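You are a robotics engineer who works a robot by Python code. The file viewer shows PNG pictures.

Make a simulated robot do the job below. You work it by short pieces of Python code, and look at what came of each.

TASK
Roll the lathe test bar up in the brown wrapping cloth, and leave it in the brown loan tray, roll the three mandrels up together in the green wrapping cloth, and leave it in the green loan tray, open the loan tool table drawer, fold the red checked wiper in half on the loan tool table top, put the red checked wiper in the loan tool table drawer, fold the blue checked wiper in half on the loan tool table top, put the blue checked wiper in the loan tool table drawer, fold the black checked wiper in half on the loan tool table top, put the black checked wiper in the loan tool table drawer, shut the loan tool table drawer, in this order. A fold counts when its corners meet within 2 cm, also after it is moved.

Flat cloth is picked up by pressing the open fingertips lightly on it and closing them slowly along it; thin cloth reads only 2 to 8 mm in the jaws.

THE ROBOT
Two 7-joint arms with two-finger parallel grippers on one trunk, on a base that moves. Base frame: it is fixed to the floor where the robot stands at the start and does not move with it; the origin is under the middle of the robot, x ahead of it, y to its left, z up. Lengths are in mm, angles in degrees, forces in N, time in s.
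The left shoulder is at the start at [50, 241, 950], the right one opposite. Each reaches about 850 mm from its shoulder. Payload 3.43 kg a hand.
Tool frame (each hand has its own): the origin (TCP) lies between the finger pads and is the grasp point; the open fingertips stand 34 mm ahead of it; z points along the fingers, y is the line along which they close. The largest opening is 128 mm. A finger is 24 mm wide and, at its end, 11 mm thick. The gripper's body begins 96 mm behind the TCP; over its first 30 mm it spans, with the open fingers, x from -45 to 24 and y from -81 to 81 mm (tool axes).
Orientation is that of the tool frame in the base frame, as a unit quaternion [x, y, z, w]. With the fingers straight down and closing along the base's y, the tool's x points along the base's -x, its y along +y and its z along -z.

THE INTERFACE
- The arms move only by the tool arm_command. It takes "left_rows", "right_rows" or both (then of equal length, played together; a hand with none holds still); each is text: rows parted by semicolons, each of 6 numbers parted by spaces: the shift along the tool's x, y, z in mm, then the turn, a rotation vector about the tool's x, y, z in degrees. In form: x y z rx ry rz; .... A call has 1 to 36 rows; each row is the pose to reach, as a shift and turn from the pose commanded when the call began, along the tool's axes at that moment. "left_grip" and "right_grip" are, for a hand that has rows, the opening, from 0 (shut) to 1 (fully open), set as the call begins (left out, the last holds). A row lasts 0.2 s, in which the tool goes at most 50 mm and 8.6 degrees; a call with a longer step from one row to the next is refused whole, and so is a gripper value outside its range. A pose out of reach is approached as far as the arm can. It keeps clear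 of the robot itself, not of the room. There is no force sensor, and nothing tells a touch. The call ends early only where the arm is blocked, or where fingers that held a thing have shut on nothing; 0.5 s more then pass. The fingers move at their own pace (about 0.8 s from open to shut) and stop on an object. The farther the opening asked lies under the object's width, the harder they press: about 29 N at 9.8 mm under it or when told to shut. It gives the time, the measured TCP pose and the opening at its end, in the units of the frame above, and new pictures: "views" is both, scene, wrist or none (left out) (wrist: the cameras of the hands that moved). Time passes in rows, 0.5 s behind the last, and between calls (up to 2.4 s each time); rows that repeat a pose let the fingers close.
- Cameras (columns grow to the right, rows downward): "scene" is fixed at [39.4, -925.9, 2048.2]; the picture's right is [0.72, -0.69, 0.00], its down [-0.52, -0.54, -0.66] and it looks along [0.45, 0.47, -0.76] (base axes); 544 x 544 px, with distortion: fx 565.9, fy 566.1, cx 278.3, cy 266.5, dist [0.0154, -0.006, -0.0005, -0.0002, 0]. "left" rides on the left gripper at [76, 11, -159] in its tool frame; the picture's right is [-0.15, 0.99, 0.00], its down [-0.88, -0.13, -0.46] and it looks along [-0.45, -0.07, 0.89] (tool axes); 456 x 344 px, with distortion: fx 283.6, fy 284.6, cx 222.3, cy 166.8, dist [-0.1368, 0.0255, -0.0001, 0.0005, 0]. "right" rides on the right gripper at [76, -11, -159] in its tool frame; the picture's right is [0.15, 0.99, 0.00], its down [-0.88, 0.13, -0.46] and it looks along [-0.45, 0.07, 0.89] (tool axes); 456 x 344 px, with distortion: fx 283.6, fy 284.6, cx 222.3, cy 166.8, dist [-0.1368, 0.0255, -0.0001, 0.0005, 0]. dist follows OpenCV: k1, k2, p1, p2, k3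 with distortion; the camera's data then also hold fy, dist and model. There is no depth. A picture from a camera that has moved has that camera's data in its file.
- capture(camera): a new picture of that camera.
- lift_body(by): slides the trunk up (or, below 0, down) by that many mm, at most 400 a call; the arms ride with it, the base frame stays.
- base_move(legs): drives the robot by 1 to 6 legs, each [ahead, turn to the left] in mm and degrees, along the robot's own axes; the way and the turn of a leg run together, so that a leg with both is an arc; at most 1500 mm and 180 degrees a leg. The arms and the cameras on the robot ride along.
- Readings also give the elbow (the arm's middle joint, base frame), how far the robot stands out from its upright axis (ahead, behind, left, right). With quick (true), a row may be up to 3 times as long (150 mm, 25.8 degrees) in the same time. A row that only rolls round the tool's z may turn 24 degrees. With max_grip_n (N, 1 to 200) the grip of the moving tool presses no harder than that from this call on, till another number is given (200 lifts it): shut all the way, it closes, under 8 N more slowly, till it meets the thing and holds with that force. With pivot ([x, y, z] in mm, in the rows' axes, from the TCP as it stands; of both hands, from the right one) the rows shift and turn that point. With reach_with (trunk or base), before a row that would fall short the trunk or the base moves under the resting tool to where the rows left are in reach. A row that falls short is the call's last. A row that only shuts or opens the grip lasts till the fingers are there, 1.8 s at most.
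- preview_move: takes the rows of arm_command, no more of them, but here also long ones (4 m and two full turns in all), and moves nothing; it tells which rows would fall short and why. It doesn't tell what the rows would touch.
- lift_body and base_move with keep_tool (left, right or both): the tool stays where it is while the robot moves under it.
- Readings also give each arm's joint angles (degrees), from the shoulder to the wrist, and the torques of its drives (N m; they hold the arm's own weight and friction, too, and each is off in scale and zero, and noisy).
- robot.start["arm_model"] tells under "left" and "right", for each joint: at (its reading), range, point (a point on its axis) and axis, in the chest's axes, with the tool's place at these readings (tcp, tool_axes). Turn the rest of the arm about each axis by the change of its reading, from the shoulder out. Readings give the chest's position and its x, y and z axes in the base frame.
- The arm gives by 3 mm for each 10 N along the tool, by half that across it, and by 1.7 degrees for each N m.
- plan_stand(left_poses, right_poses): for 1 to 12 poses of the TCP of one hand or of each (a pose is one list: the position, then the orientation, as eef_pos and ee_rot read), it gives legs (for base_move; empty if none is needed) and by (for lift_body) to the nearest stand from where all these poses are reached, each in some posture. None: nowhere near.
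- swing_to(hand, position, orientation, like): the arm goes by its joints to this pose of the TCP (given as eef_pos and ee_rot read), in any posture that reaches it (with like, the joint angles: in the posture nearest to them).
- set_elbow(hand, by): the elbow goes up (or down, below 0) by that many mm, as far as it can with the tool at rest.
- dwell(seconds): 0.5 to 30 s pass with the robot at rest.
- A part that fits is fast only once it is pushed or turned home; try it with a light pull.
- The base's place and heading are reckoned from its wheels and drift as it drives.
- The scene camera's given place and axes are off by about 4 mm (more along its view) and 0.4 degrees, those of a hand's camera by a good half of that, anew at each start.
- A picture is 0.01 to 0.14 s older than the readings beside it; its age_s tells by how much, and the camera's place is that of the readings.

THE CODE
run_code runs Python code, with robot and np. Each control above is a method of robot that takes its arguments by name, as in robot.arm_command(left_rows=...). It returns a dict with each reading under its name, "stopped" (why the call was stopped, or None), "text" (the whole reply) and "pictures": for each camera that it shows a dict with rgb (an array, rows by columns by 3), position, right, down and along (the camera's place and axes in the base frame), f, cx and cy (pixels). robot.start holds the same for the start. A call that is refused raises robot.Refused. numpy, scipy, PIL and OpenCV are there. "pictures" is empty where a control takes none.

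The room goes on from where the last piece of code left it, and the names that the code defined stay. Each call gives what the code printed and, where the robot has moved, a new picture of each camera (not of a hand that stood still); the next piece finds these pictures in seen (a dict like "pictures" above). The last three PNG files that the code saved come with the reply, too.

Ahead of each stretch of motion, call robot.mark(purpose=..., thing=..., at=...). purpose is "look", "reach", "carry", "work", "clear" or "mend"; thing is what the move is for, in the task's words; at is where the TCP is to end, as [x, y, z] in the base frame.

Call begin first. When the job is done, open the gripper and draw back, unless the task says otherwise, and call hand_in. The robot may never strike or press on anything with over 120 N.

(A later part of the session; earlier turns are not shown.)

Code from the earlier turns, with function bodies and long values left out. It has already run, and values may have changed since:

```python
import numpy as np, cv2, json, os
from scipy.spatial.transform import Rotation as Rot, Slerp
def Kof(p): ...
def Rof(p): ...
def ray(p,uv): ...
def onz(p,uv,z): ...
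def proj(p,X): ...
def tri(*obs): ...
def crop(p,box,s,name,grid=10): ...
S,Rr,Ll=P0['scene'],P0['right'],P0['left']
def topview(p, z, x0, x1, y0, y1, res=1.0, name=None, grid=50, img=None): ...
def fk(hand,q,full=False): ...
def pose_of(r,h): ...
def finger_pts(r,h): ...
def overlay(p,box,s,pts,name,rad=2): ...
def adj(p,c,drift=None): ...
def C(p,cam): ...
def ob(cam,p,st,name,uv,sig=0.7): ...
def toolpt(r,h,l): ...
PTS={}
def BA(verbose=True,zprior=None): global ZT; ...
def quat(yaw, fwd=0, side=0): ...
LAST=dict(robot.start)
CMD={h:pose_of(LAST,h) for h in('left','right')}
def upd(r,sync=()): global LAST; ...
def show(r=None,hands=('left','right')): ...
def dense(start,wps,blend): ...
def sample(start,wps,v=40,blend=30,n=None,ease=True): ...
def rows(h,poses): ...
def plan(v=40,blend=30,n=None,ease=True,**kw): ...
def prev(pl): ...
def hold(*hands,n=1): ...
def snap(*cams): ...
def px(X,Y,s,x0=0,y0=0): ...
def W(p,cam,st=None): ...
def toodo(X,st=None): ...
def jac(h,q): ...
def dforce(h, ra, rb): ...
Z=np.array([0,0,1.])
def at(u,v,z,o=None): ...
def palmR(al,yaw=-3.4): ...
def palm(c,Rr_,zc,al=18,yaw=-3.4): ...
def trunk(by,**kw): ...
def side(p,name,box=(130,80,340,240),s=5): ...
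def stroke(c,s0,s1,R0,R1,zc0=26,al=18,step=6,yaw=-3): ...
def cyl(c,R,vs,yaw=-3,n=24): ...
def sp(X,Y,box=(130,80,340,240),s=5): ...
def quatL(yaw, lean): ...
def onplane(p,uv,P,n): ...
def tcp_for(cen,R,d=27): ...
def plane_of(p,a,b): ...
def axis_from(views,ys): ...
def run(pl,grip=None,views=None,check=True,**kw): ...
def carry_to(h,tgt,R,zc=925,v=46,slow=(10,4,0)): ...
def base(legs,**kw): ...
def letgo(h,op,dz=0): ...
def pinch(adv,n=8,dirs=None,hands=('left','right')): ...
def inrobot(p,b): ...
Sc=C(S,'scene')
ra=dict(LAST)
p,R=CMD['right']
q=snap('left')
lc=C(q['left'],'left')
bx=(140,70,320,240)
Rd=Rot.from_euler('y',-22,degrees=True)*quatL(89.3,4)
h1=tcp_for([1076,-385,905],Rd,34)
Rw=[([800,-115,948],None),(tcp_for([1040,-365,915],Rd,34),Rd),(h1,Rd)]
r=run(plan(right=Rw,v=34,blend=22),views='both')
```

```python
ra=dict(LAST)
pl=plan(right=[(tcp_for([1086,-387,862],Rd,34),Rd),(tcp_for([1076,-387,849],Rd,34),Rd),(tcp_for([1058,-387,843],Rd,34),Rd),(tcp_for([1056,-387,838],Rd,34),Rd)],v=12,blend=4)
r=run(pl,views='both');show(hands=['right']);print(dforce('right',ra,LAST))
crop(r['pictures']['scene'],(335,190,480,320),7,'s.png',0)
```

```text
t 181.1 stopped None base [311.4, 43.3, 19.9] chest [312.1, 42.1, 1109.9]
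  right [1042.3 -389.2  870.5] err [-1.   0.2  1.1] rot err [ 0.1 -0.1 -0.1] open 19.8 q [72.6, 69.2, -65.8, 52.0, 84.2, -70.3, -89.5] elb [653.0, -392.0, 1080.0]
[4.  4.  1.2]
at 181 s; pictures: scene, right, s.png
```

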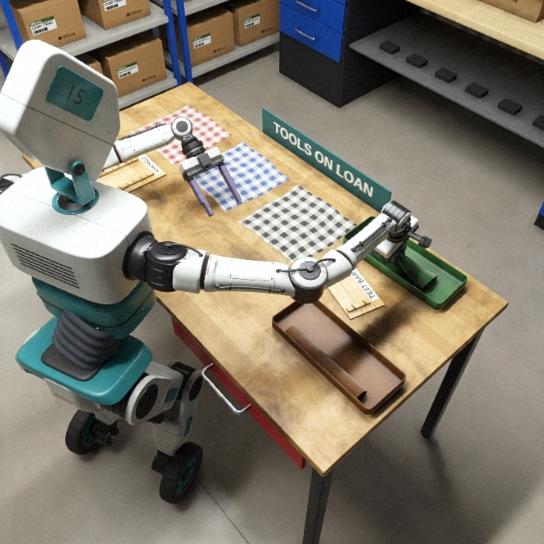

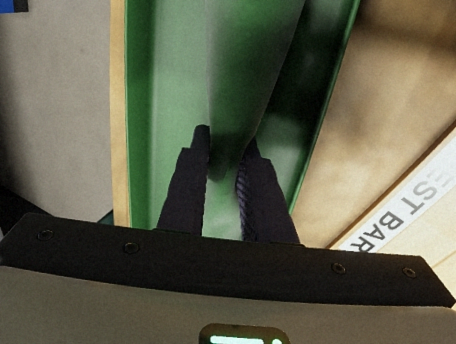

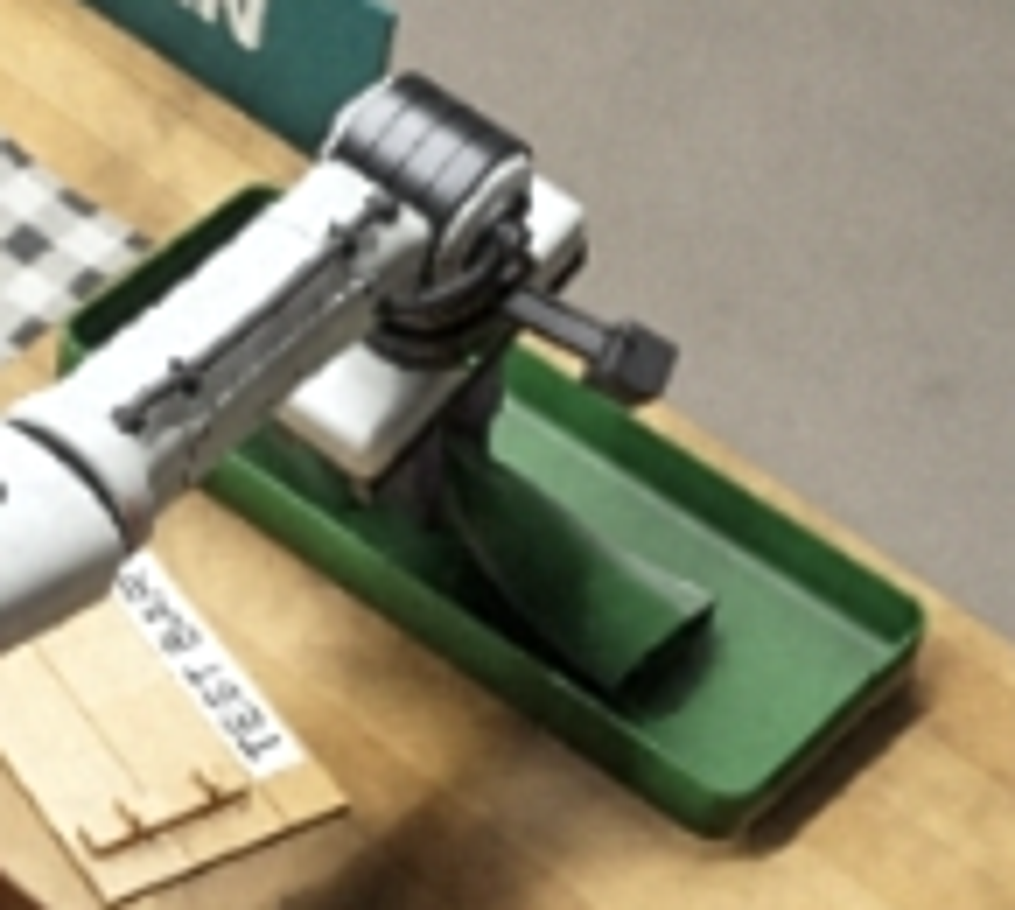

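```python
robot.mark(purpose='clear',thing='mandrels rolled in the green wrapping cloth',at=[1020,-390,950])
p,R=CMD['right']
run({'right':[(p+[2,0,0],R),(p+[4,0,0.5],R),(p+[4,0,1],R)]},grip={'right':46});show(hands=['right'])
p,R=CMD['right']
sr=[(p-R.apply([0,0,d]),R) for d in(4,10,20)]
sr+=sample(sr[-1],[(p-R.apply([0,0,50])+[5,-10,45],Rot.from_euler('y',-18,degrees=True)*quatL(89.3,4))],30)
r=run({'right':sr},views='both');show(hands=['right'])
crop(r['pictures']['scene'],(335,190,480,320),7,'s.png',0)
topview(C(r['pictures']['right'],'right'),835,960,1180,-540,-190,0.33,'t.png',grid=20);
```

```text
t 183.0 stopped None base [311.4, 43.3, 19.9] chest [311.5, 42.4, 1109.9]
  right [1047.2 -390.   870.2] err [-0.1 -0.6 -0.2] rot err [ 0.1 -0.1 -0.1] open 45.8 q [73.2, 67.6, -65.6, 49.2, 83.9, -70.5, -90.9] elb [659.0, -386.0, 1079.0]
t 184.9 stopped None base [311.4, 43.3, 19.9] chest [311.6, 42.5, 1109.9]
  right [1033.  -402.8  961.7] err [-0.5  0.1  0. ] rot err [-0.   0.1  0.1] open 45.8 q [89.4, 65.1, -67.3, 42.5, 78.7, -87.1, -94.4] elb [672.0, -375.0, 1116.0]
at 185 s; pictures: scene, right, s.png, t.png
```

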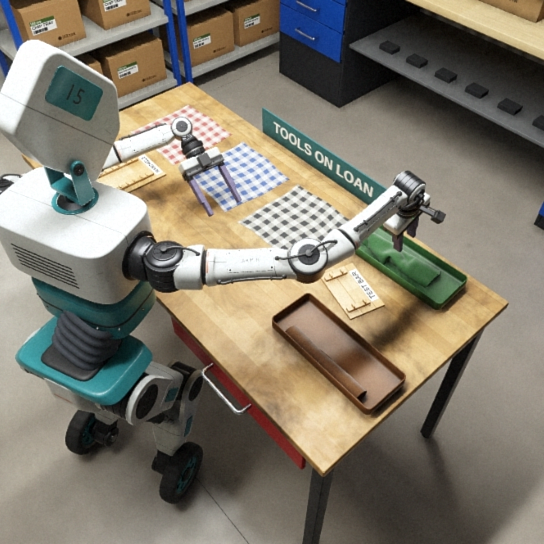

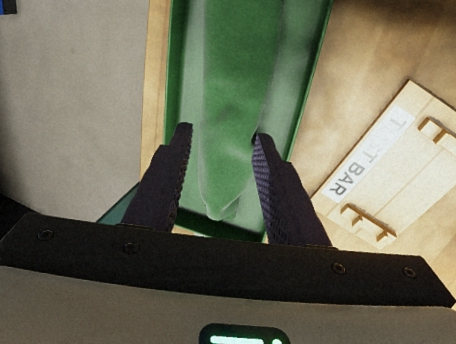

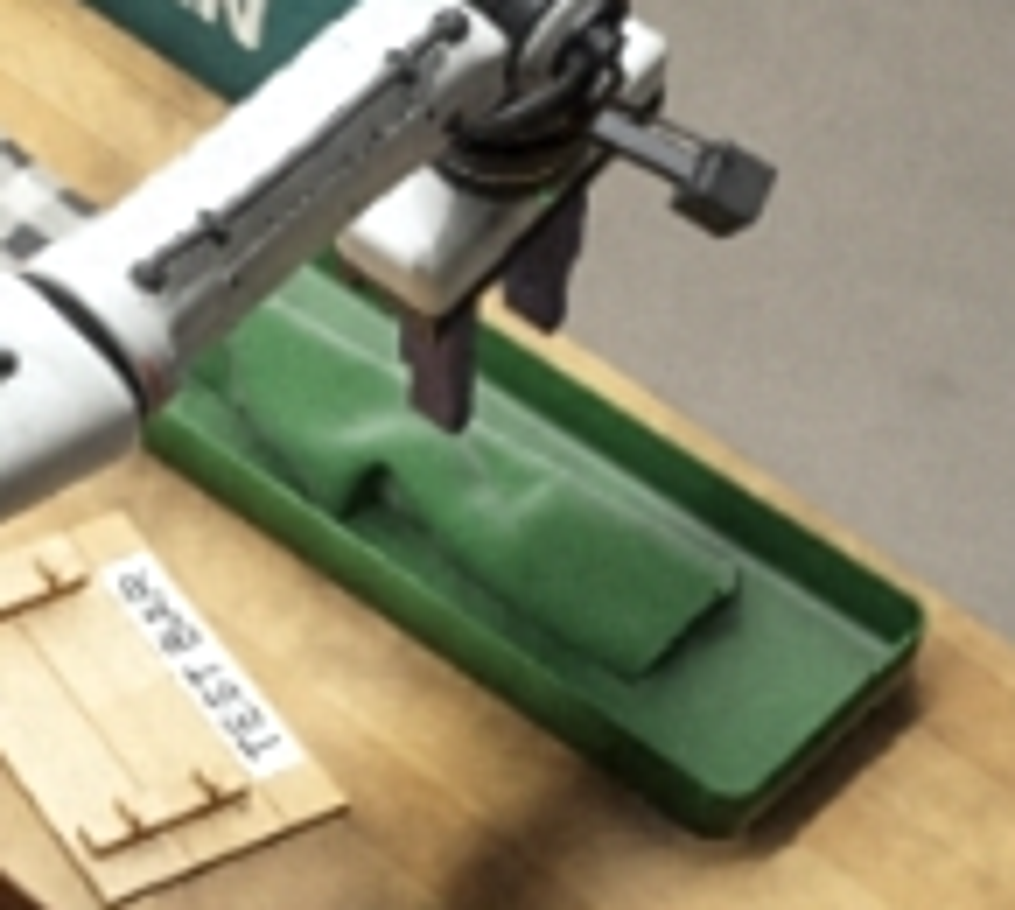

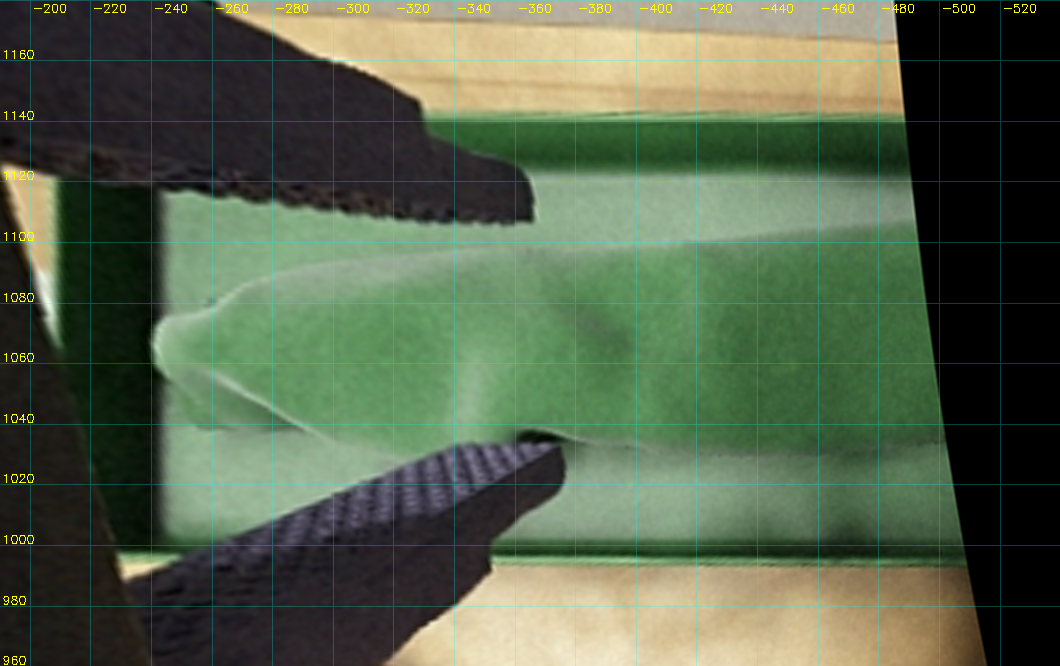

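```python
print('shelf posts on floor',onz(Sc,(52,140),0),onz(Sc,(190,84),0),onz(Sc,(18,108),0))
def rel2w(x,y,z,b=None):
    b=b or LAST['robot x, y, heading'];a=np.radians(b[2])
    return np.array([b[0]+x*np.cos(a)-y*np.sin(a),b[1]+x*np.sin(a)+y*np.cos(a),z])
hd=LAST['robot x, y, heading'][2]
robot.mark(purpose='reach',thing='loan tool table drawer',at=[425,-303,745])
pl=plan(left=[([770,230,950],quatL(-50,25)),(rel2w(440,200,965),quat(hd))],right=[([940,-310,985],quatL(90,0)),(rel2w(430,-280,965),quat(hd+88))],v=48)
r=run(pl,grip={'left':30,'right':24},views='both');show()
crop(r['pictures']['scene'],(335,190,480,320),7,'s.png',0)
```

```text
shelf posts on floor [1028.4 1992.2    0. ] [2004.7 1918.1    0. ] [1042.8 2433.8    0. ]
t 188.9 stopped None base [311.4, 43.2, 19.9] chest [311.6, 42.5, 1112.5]
  left [656.9 379.8 964.6] err [-0.2 -1.3 -0.4] rot err [0.1 0.2 0.1] open 30.4 q [93.3, 44.8, -77.9, 105.3, 96.2, -103.5, 61.6] elb [426.0, 558.0, 1130.0]
  right [810.4 -73.9 964.6] err [-0.6 -0.3 -0.4] rot err [-0.1 -0.2  0.1] open 23.8 q [90.7, 57.2, -74.4, 107.9, 95.3, -105.3, -36.7] elb [698.0, -341.0, 1120.0]
at 189 s; pictures: scene, right, left, s.png
```

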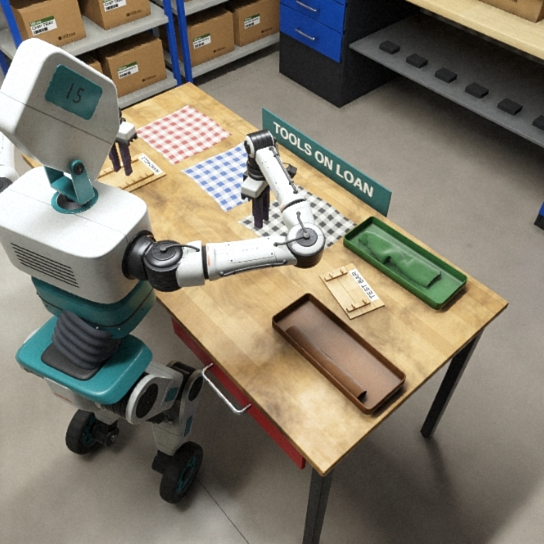

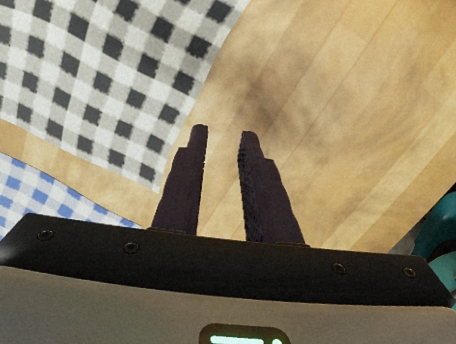

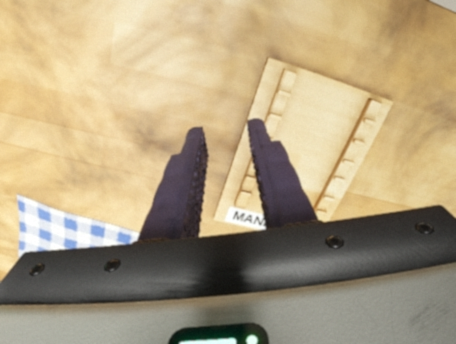

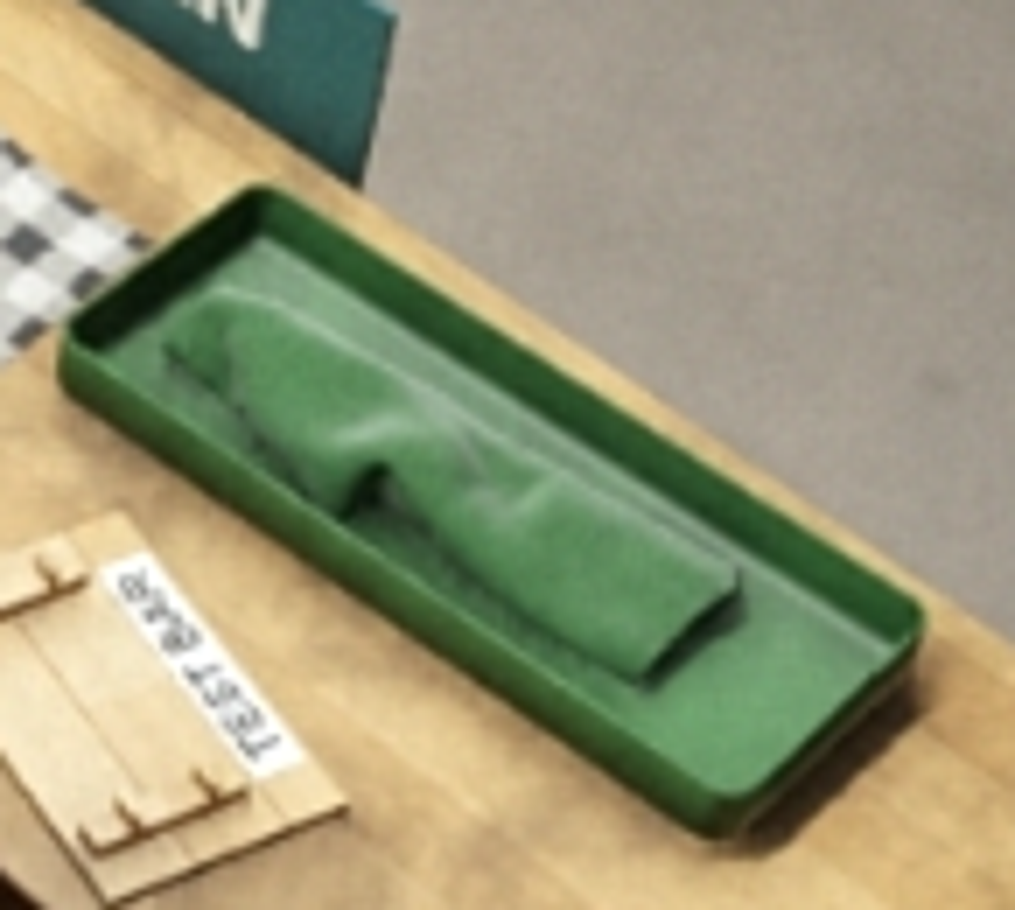

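```python
r=base([[-180,-112]]);print(r['text'][-300:])
P10=snap('left','right')
lc=C(P10['left'],'left')
overlay(lc,(0,0,456,344),3,[toodo(PTS[n]) for n in('h1','h2','dBL','dBR')],'l1.png',3);
```

```text
t 194.1 stopped None base [193.7, 136.1, -92.3] chest [191.0, 135.0, 1112.5]
  left [ 374.5 -311.6  964.7] err [0. 0. 0.] rot err [0. 0. 0.] open 30.4 q [93.2, 44.8, -77.9, 105.3, 96.2, -103.5, 61.5] elb [626.0, -165.0, 1130.0]
  right [-104.  -284.2  964.9] err [0. 0. 0.] rot err [0. 0. 0.] open 23.8 q [90.6, 57.2, -74.3, 107.8, 95.3, -105.4, -36.8] elb [-309.0, -80.0, 1120.0]
: [-309.0, -80.0, 1120.0]
trunk travel left (down, up): [-284.0, 117.0]
robot x, y, heading: [193.7, 136.1, -92.3]
stands out: [500.0, 280.0, 510.0, 560.0]
chest position: [191.0, 135.0, 1112.5]
chest axes: [[-0.038, -0.9993, -0.0001], [0.9993, -0.038, -0.0001], [0.0, -0.0001, 1.0]]
cut short: leg 1
at 194 s; pictures: scene, right, left, l1.png
```

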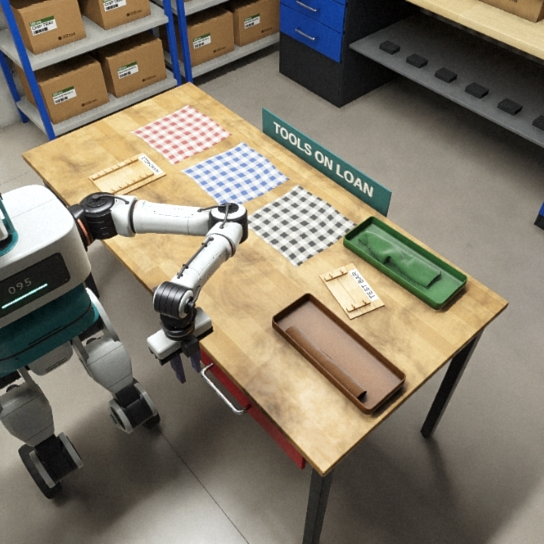

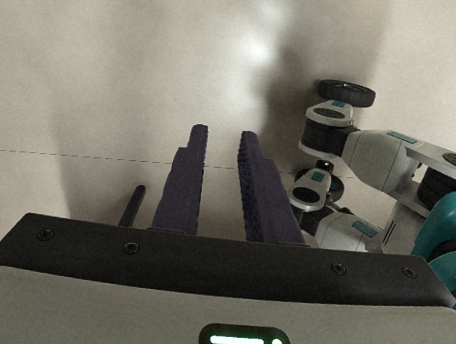

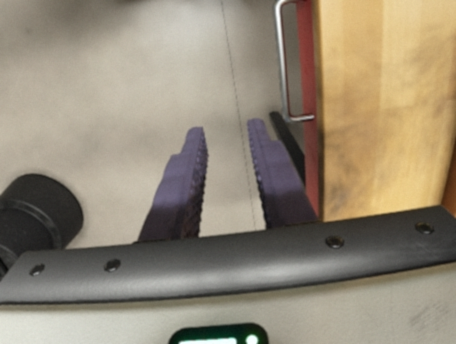

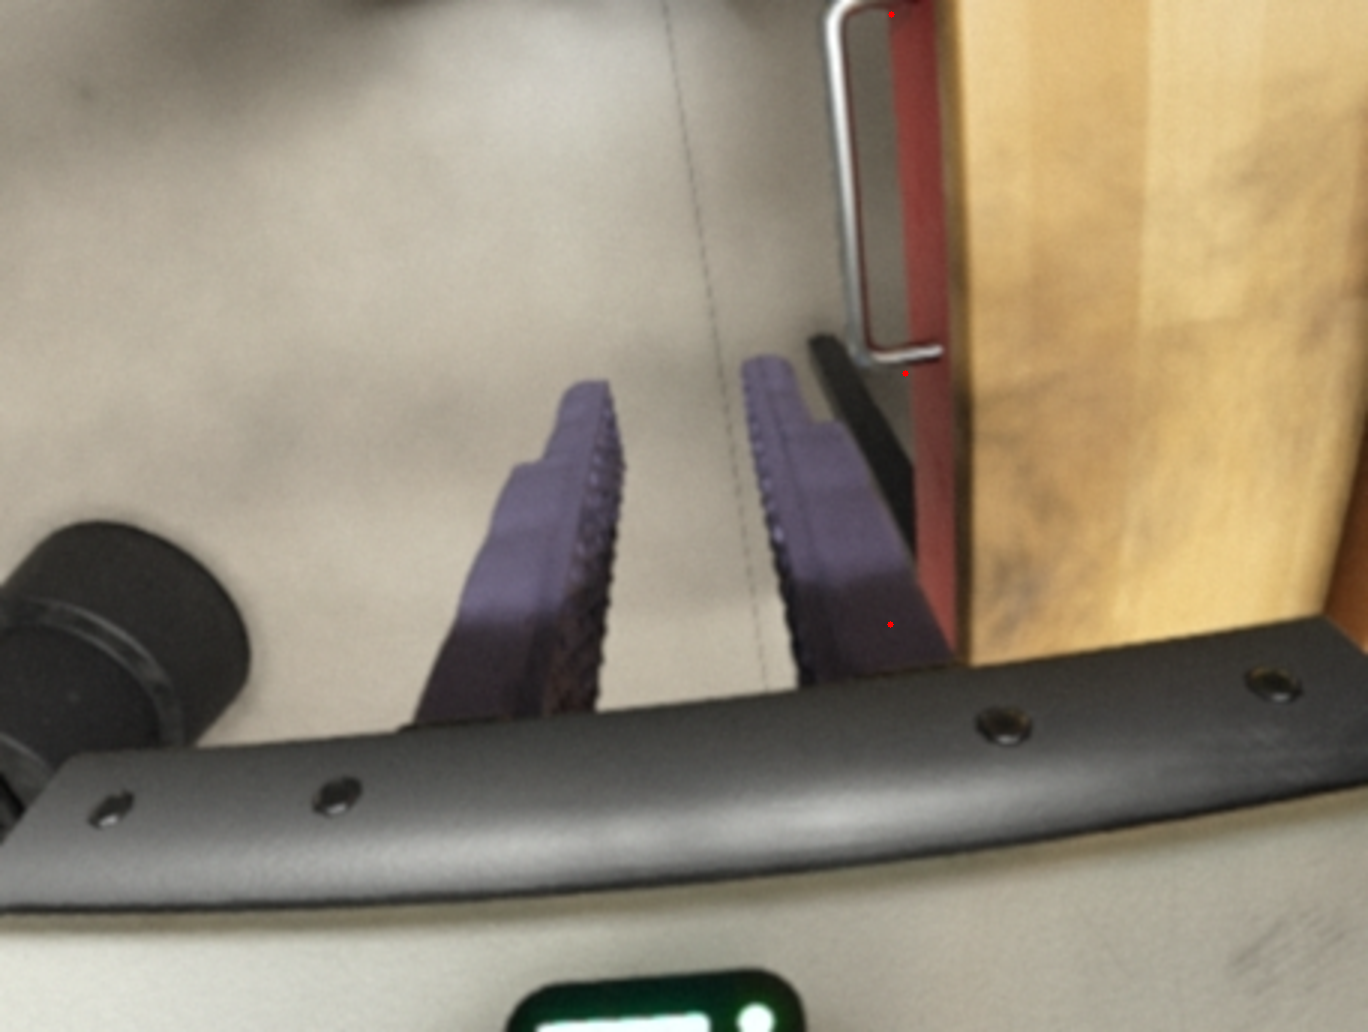

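```python
print(r['text'][:200], '|', r['stopped'])
for z in(722,727,732):
    print(z,'bar',onz(lc,px(836,60,3),z),onz(lc,px(856,320,3),z),'corner',onz(lc,px(860,356,3),z),'root',onz(lc,px(940,351,3),z),'width',np.linalg.norm(onz(lc,px(835,200,3),z)-onz(lc,px(858,200,3),z)))
print('table edge',onz(lc,px(958,20,3),816),onz(lc,px(972,640,3),816))
print('panel bottom',onz(lc,px(890,30,3),668),onz(lc,px(914,560,3),668))
Sc=C(S,'scene')
print('world: table edge',onz(Sc,px(520,930,3),816),onz(Sc,px(965,1415,3),816),'handle corners',onz(Sc,px(608,1118,3),727),onz(Sc,px(722,1238,3),727))
crop(S,(190,350,270,430),12,'s.png',10)
```

```text
time: 194.1
left_eef_pos: [374.5, -311.6, 964.7]
left_ee_rot: [0.72, 0.694, 0.002, 0.0]
left_opening: 30.4
left_joint angles: [93.2, 44.8, -77.9, 105.3, 96.2, -103.5, 61.5]
left_joint torques: [9.43,  | None
722 bar [ 457.1 -241.6  722. ] [ 453.7 -358.1  722. ] corner [ 454.  -376.4  722. ] root [ 493.4 -380.5  722. ] width 10.55285430170181
727 bar [ 456.2 -241.6  727. ] [ 452.8 -356.6  727. ] corner [ 453.1 -374.6  727. ] root [ 492.1 -378.7  727. ] width 10.420679335807277
732 bar [ 455.3 -241.6  732. ] [ 452.  -355.1  732. ] corner [ 452.3 -372.9  732. ] root [ 490.7 -376.9  732. ] width 10.288504369912799
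table edge [ 482.  -234.6  816. ] [ 477.6 -483.3  816. ]
panel bottom [ 494.5 -232.2  668. ] [ 485.8 -532.2  668. ]
world: table edge [487.1 -68.5 816. ] [ 453.  -649.6  816. ] handle corners [ 449.  -227.9  727. ] [ 445.2 -384.6  727. ]
at 194 s; pictures: s.png
```

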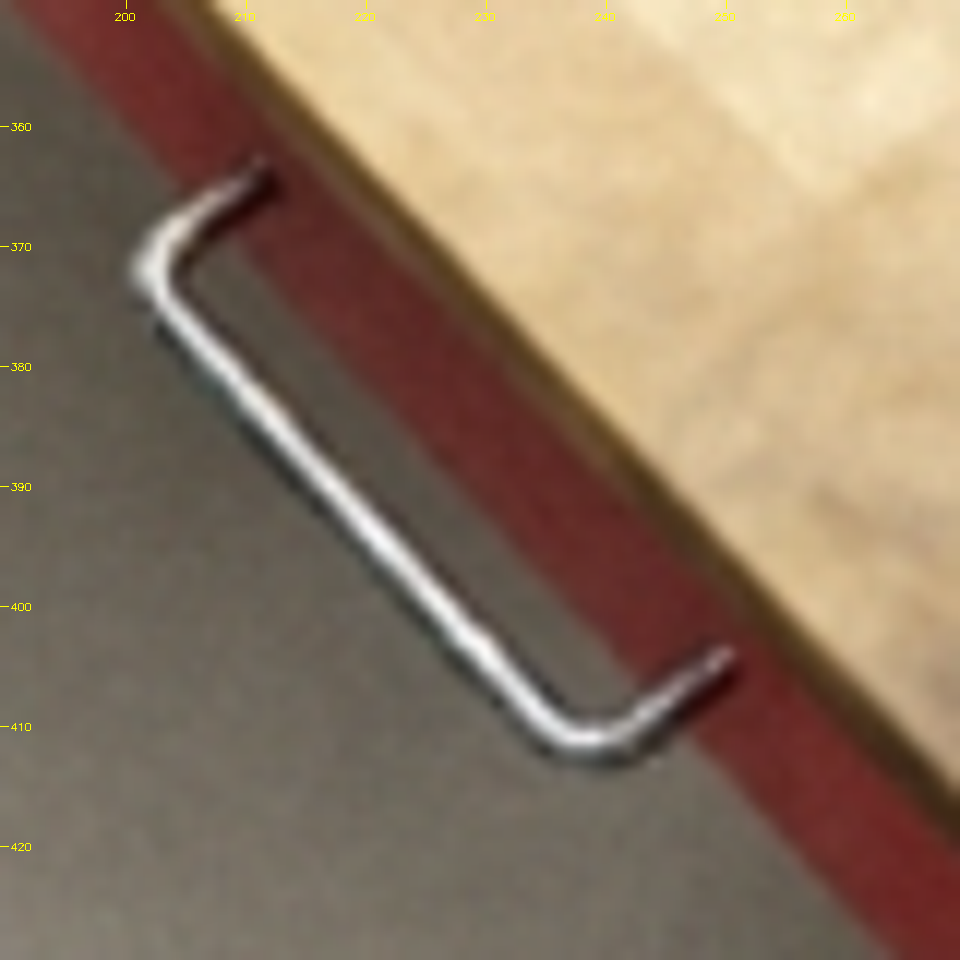

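```python
P=snap('scene','left','right')
crop(P['scene'],(0,0,544,544),2,'a.png',grid=50)
crop(P['left'],(0,0,456,344),2,'b.png',grid=50)
crop(P['right'],(0,0,456,344),2,'c.png',grid=50)
```

```text
at 194 s; pictures: a.png, b.png, c.png
```

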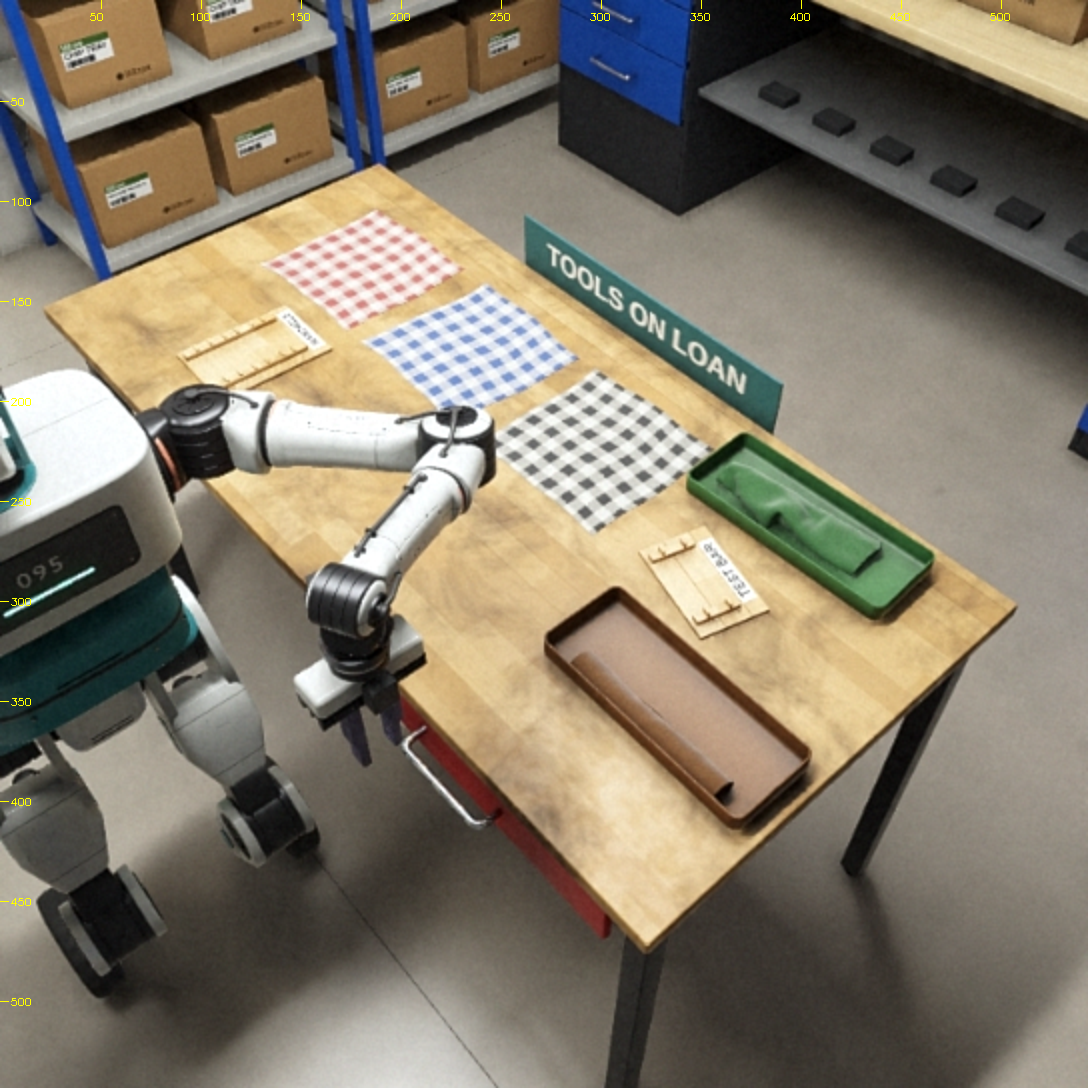

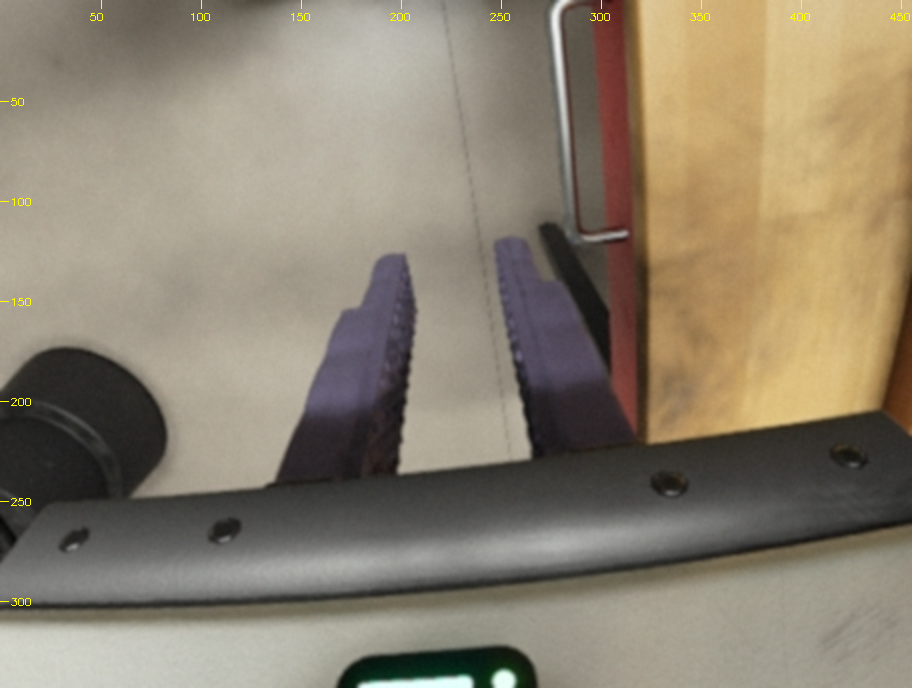

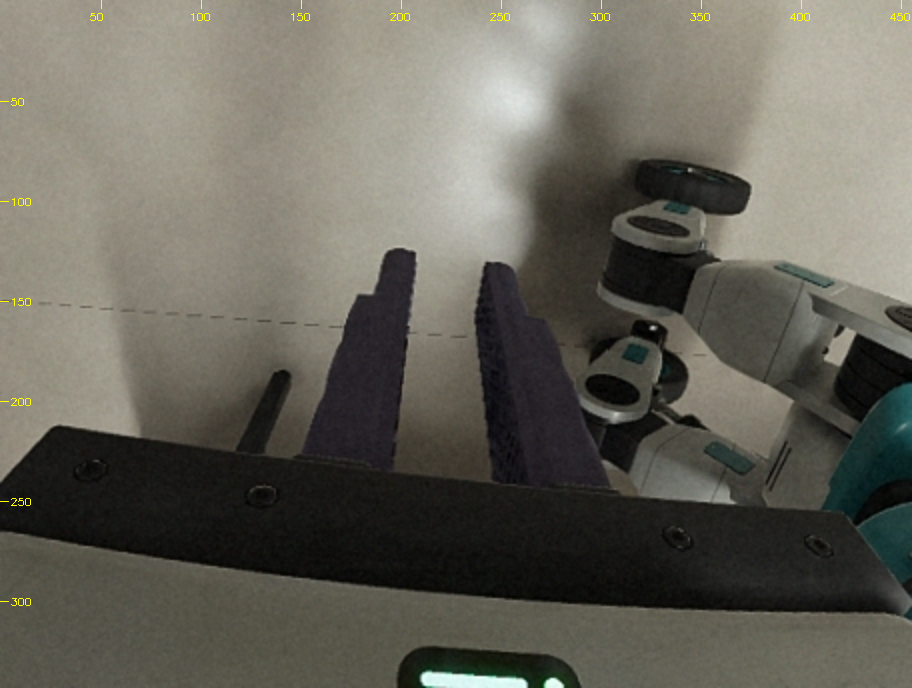

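```python
HB=np.array([454.5,-298,727.])
Rh=Rot.from_euler('z',-1.5,degrees=True)*quat(-90,fwd=30)
print(Rh.as_matrix())
G=tcp_for(HB,Rh,20);pre=G-Rh.apply([0,0,50])
robot.mark(purpose='reach',thing='loan tool table drawer',at=G.tolist())
pl=plan(v=40,left=[(pre-Rh.apply([0,0,50]),Rh),(pre,Rh)])
r=run(pl,views='wrist');show(hands=('left',))
p=C(r['pictures']['left'],'left')
ax=Rot.from_euler('z',-1.5,degrees=True).apply([0,1,0])
overlay(p,(0,0,456,344),2,np.array([HB+ax*s for s in range(-80,81,20)]),'a.png')
```

```text
[[ 0.   0.9  0.5]
 [ 1.  -0.  -0. ]
 [-0.   0.5 -0.9]]
t 195.8 stopped None base [193.6, 136.1, -92.3] chest [191.0, 135.1, 1111.4]
  left [ 420.1 -296.6  787.3] err [ 0.6  0.5 -0.3] rot err [0.1 0.1 0.2] open 30.4 q [89.5, 31.8, -111.5, 103.5, 76.1, -97.8, 74.6] elb [567.0, -203.0, 1101.0]
at 196 s; pictures: scene, left, a.png
```

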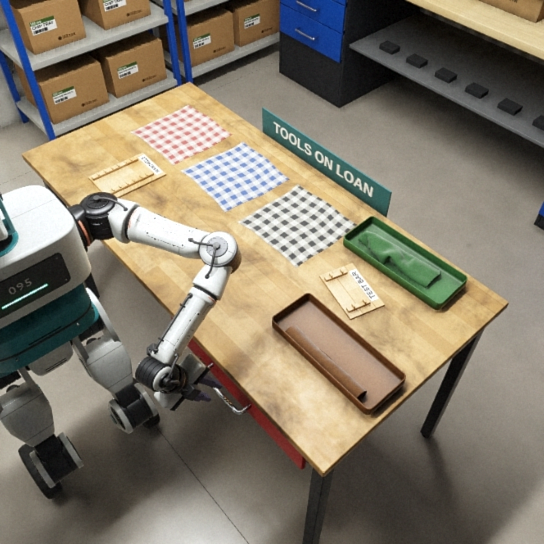

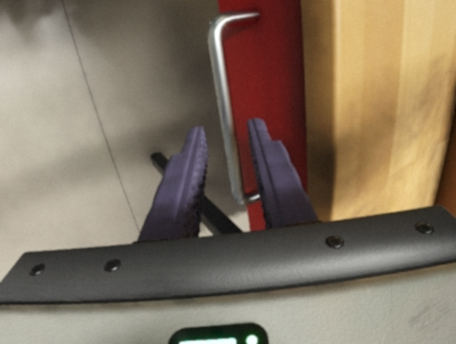

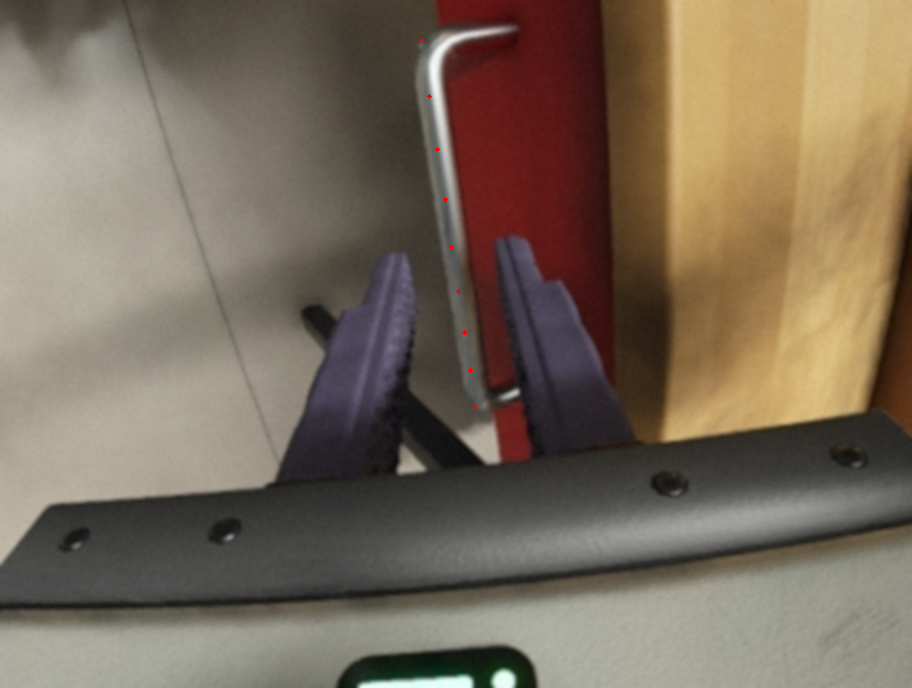

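```python
G=tcp_for(HB+np.array([0.5,0,0]),Rh,18)
run(plan(v=22,left=[(G,Rh)]));R0=LAST
r=run(hold('left'),grip={'left':0},views='wrist',max_grip_n=200);show(hands=('left',));print(dforce('left',R0,LAST))
```

```text
t 198.0 stopped None base [193.6, 136.1, -92.3] chest [191.0, 135.1, 1111.4]
  left [ 446.9 -297.5  742.9] err [0.9 0.3 0.3] rot err [0.  0.1 0.4] open 11.8 q [85.4, 34.2, -114.8, 101.3, 70.9, -92.6, 73.2] elb [579.0, -195.0, 1082.0]
[ 0.8 -0.7  0.5]
at 198 s; pictures: scene, left
```

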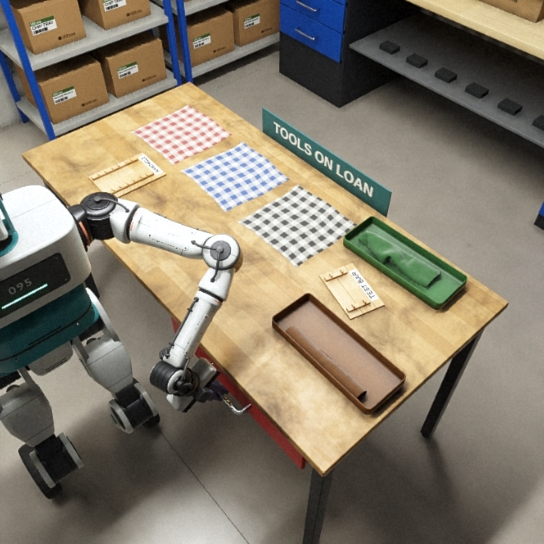

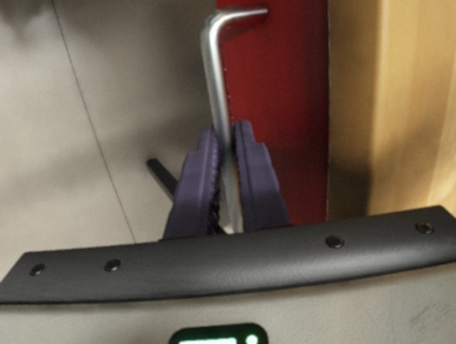

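```python
RD=Rot.from_euler('z',-1.5,degrees=True);DA=RD.apply([1,0,0]);HB0=HB+np.array([0.5,0,0])
def hpose(s,tilt):
    R=RD*quat(-90,fwd=tilt);return (tcp_for(HB0-DA*s,R,18),R)
for tl in (30,22,15):
  for s in (300,350,400):
    pl=plan(v=40,left=[hpose(s*k/4,30+(tl-30)*k/4) for k in (1,2,3,4)]);print(tl,s,end=' ');prev(pl)
```

```text
30 300 9 rows: left hand would fall short: row 9 (row 9: the arm would meet the robot's body; short by 8.0 mm and 0.0 degrees; the last pose is in reach with the trunk moved by -50.0 mm; with reach_with the robot looks for a place from which the rows are in reach)
30 350 10 rows: left hand would fall short: row 9, 10 (row 9: the arm would meet the robot's body; short by 39.0 mm and 0.0 degrees; no clear posture reaches the last pose from here; it does with the tool turned by [0.0, 15.0, 0.0] degrees about the base axes; with reach_with the robot looks for a place from which the rows are in reach)
30 400 12 rows: left hand would fall short: row 9, 10, 11, 12 (row 9: the arm would meet the robot's body; short by 17.0 mm and 0.0 degrees; no clear posture reaches the last pose from here; it does with the tool turned by [1.0, 30.0, 0.0] degrees about the base axes; with reach_with the robot looks for a place from which the rows are in reach)
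22 300 9 rows: every row is in reach
22 350 10 rows: left hand would fall short: row 9, 10 (row 9: the arm would meet the robot's body; short by 5.0 mm and 0.0 degrees; no clear posture reaches the last pose from here; it does with the base 100.0 mm ahead and 0.0 to the left and the trunk moved by -150.0; it does with the tool turned by [0.0, 15.0, 0.0] degrees about the base axes; with reach_with the robot looks for a place from which the rows are in reach)
22 400 11 rows: left hand would fall short: row 9, 10, 11 (row 9: the arm would meet the robot's body; short by 19.0 mm and 0.0 degrees; no clear posture reaches the last pose from here; it does with the tool turned by [1.0, 30.0, 0.0] degrees about the base axes; with reach_with the robot looks for a place from which the rows are in reach)
15 300 9 rows: every row is in reach
15 350 10 rows: every row is in reach
15 400 11 rows: left hand would fall short: row 10, 11 (row 10: the arm would meet the robot's body; short by 27.0 mm and 1.0 degrees; no clear posture reaches the last pose from here; it does with the tool turned by [0.0, 15.0, 0.0] degrees about the base axes; with reach_with the robot looks for a place from which the rows are in reach)
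at 198 s; pictures: scene
```

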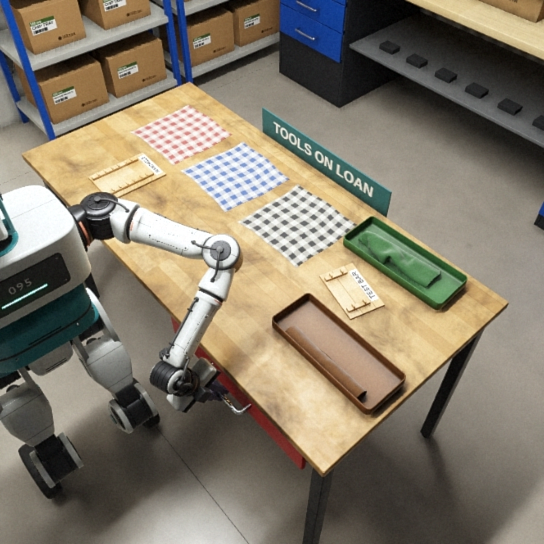

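```python
robot.mark(purpose='work',thing='loan tool table drawer',at=hpose(330,14)[0].tolist())
R0=LAST
r=run(plan(v=20,left=[hpose(85,25),hpose(170,20)]),views='wrist');show(hands=('left',));print(dforce('left',R0,LAST))
P=snap('scene');crop(P['scene'],(100,300,340,520),4,'a.png',grid=20)
```

```text
t 200.4 stopped None base [193.6, 136.1, -92.3] chest [190.9, 135.2, 1112.5]
  left [ 280.7 -294.5  744.4] err [ 1.8 -1.1  0.5] rot err [-0.5 -0.9  0.3] open 11.8 q [81.7, 13.8, -106.7, 90.2, 77.4, -92.0, 80.6] elb [474.0, -228.0, 1063.0]
[ 3.9 -0.8 -0.7]
at 200 s; pictures: scene, left, a.png
```

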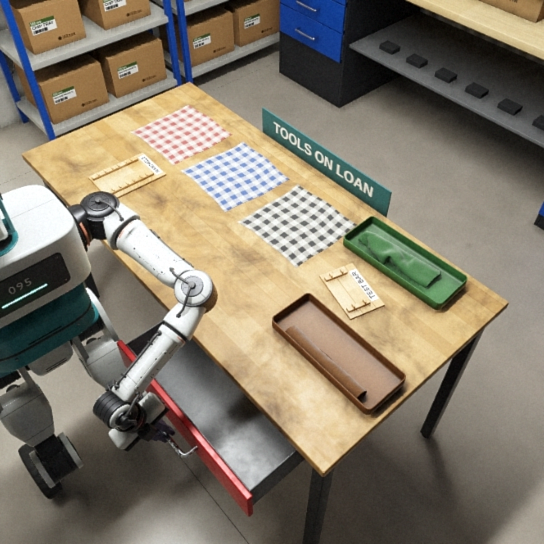

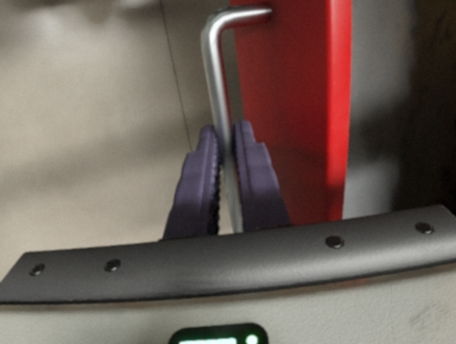

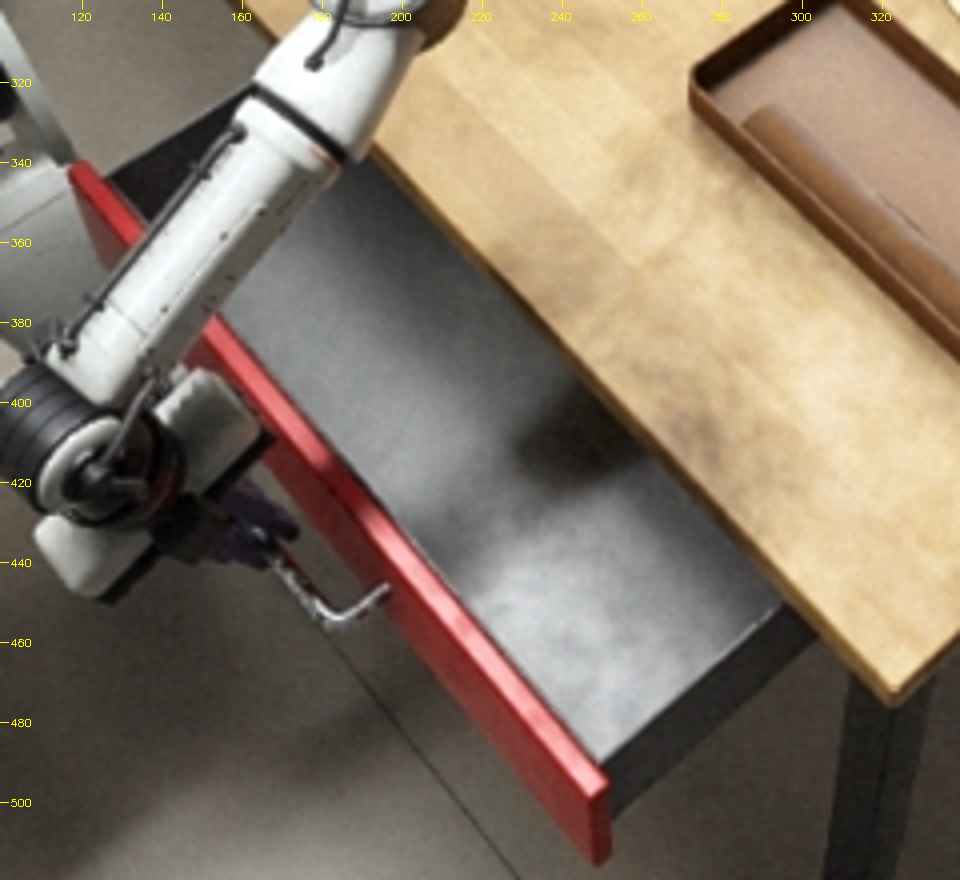

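```python
RD=Rot.from_euler('z',-1.2,degrees=True);DA=RD.apply([1,0,0])
try:
    r=run(plan(v=8,ease=False,left=[hpose(250,17)]));f=dforce('left',R0,LAST);show(hands=('left',));print(f)
    if f[0]<12:
        r=run(plan(v=7,ease=False,left=[hpose(300,15)]),views='wrist');f=dforce('left',R0,LAST);show(hands=('left',));print(f)
except RuntimeError as e:
    print(e);print(LAST['text'])
P=snap('scene');crop(P['scene'],(60,300,340,544),4,'a.png',grid=20)
```

```text
t 202.9 stopped None base [193.6, 136.1, -92.3] chest [191.1, 135.3, 1112.4]
  left [ 201.4 -293.2  744.9] err [ 1.6 -0.5  0.7] rot err [-0.2 -0.7  0.2] open 11.8 q [79.3, 2.5, -103.0, 79.3, 78.5, -92.4, 80.7] elb [412.0, -228.0, 1050.0]
[ 5.1 -0.5 -0.7]
t 204.9 stopped None base [193.6, 136.1, -92.3] chest [191.1, 135.1, 1111.6]
  left [ 152.1 -292.4  745.1] err [ 1.7 -0.8  0.7] rot err [-0.1 -0.8  0.3] open 11.8 q [78.6, -5.4, -102.1, 70.5, 79.8, -91.7, 79.6] elb [370.0, -222.0, 1047.0]
[ 5.5 -0.9  0.6]
at 205 s; pictures: scene, left, a.png
```

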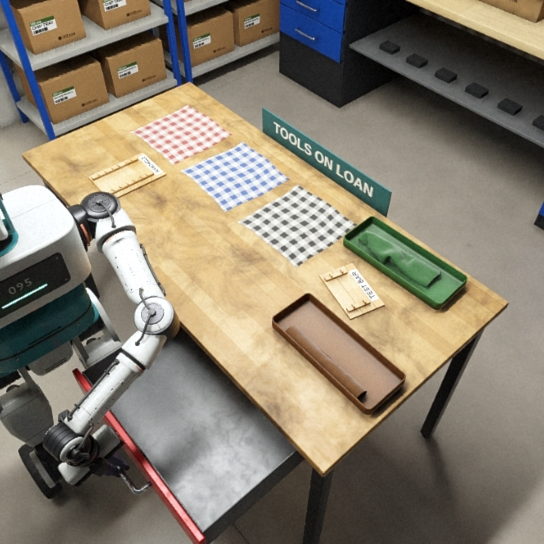

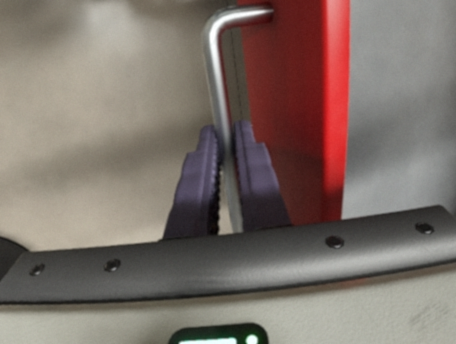

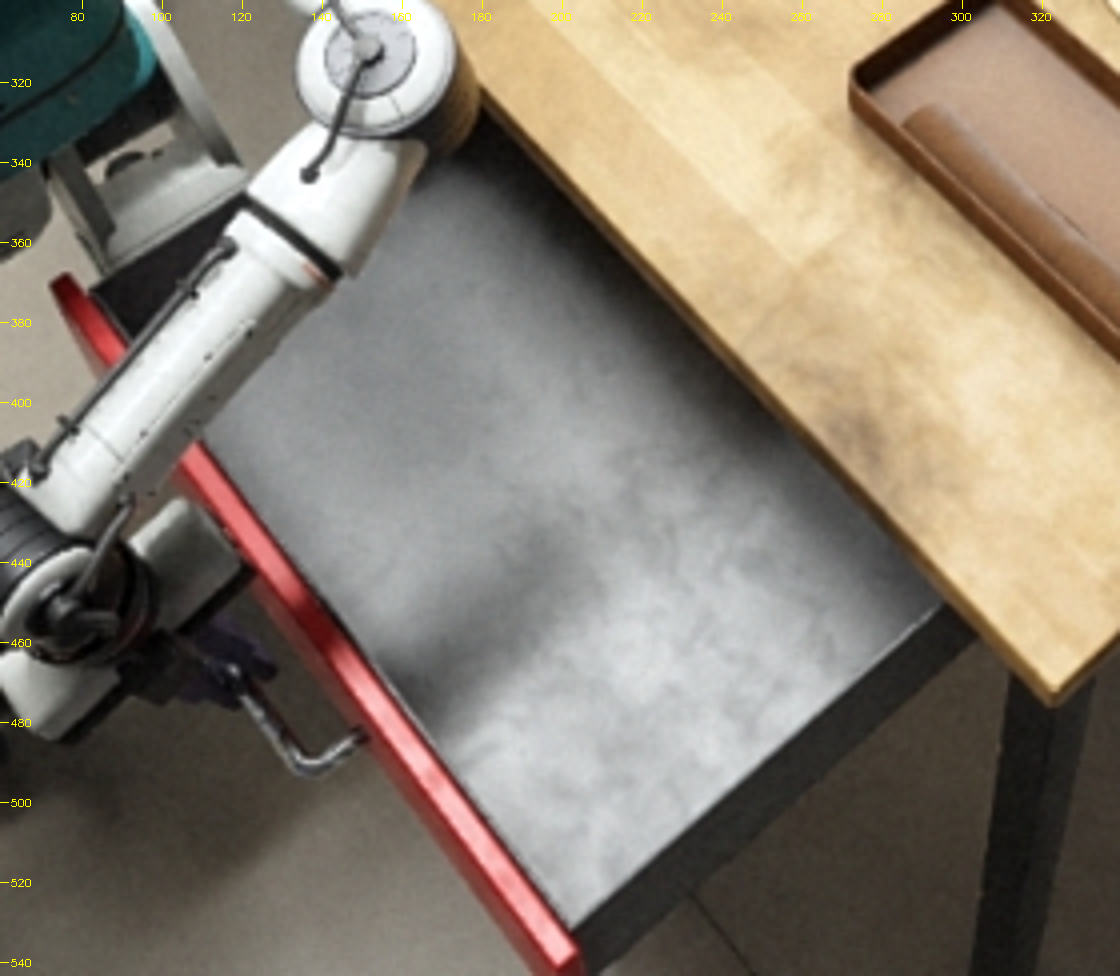

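```python
try:
    r=run(plan(v=6,ease=False,left=[hpose(330,14)]));f=dforce('left',R0,LAST);show(hands=('left',));print(f)
    if f[0]<12:
        r=run(plan(v=6,ease=False,left=[hpose(358,13)]),views='wrist');f=dforce('left',R0,LAST);show(hands=('left',));print(f)
except RuntimeError as e:
    print(e);print(LAST['text'])
```

```text
t 206.5 stopped None base [193.6, 136.1, -92.3] chest [191.1, 135.1, 1111.6]
  left [ 122.3 -291.8  745.3] err [ 1.6 -0.8  0.8] rot err [-0.2 -0.6  0.3] open 11.8 q [77.7, -10.0, -101.0, 64.8, 79.4, -91.2, 78.5] elb [344.9, -215.0, 1044.0]
[ 5.  -0.1  0.1]
t 207.7 stopped None base [193.6, 136.1, -92.3] chest [191.1, 135.2, 1111.6]
  left [  95.5 -291.3  745.4] err [ 2.5 -0.9  0.9] rot err [-0.1 -0.5  0.3] open 11.8 q [76.8, -14.7, -100.1, 58.4, 79.2, -90.9, 76.8] elb [321.0, -206.0, 1041.0]
[ 6.  -0.3  1.7]
at 208 s; pictures: scene, left
```

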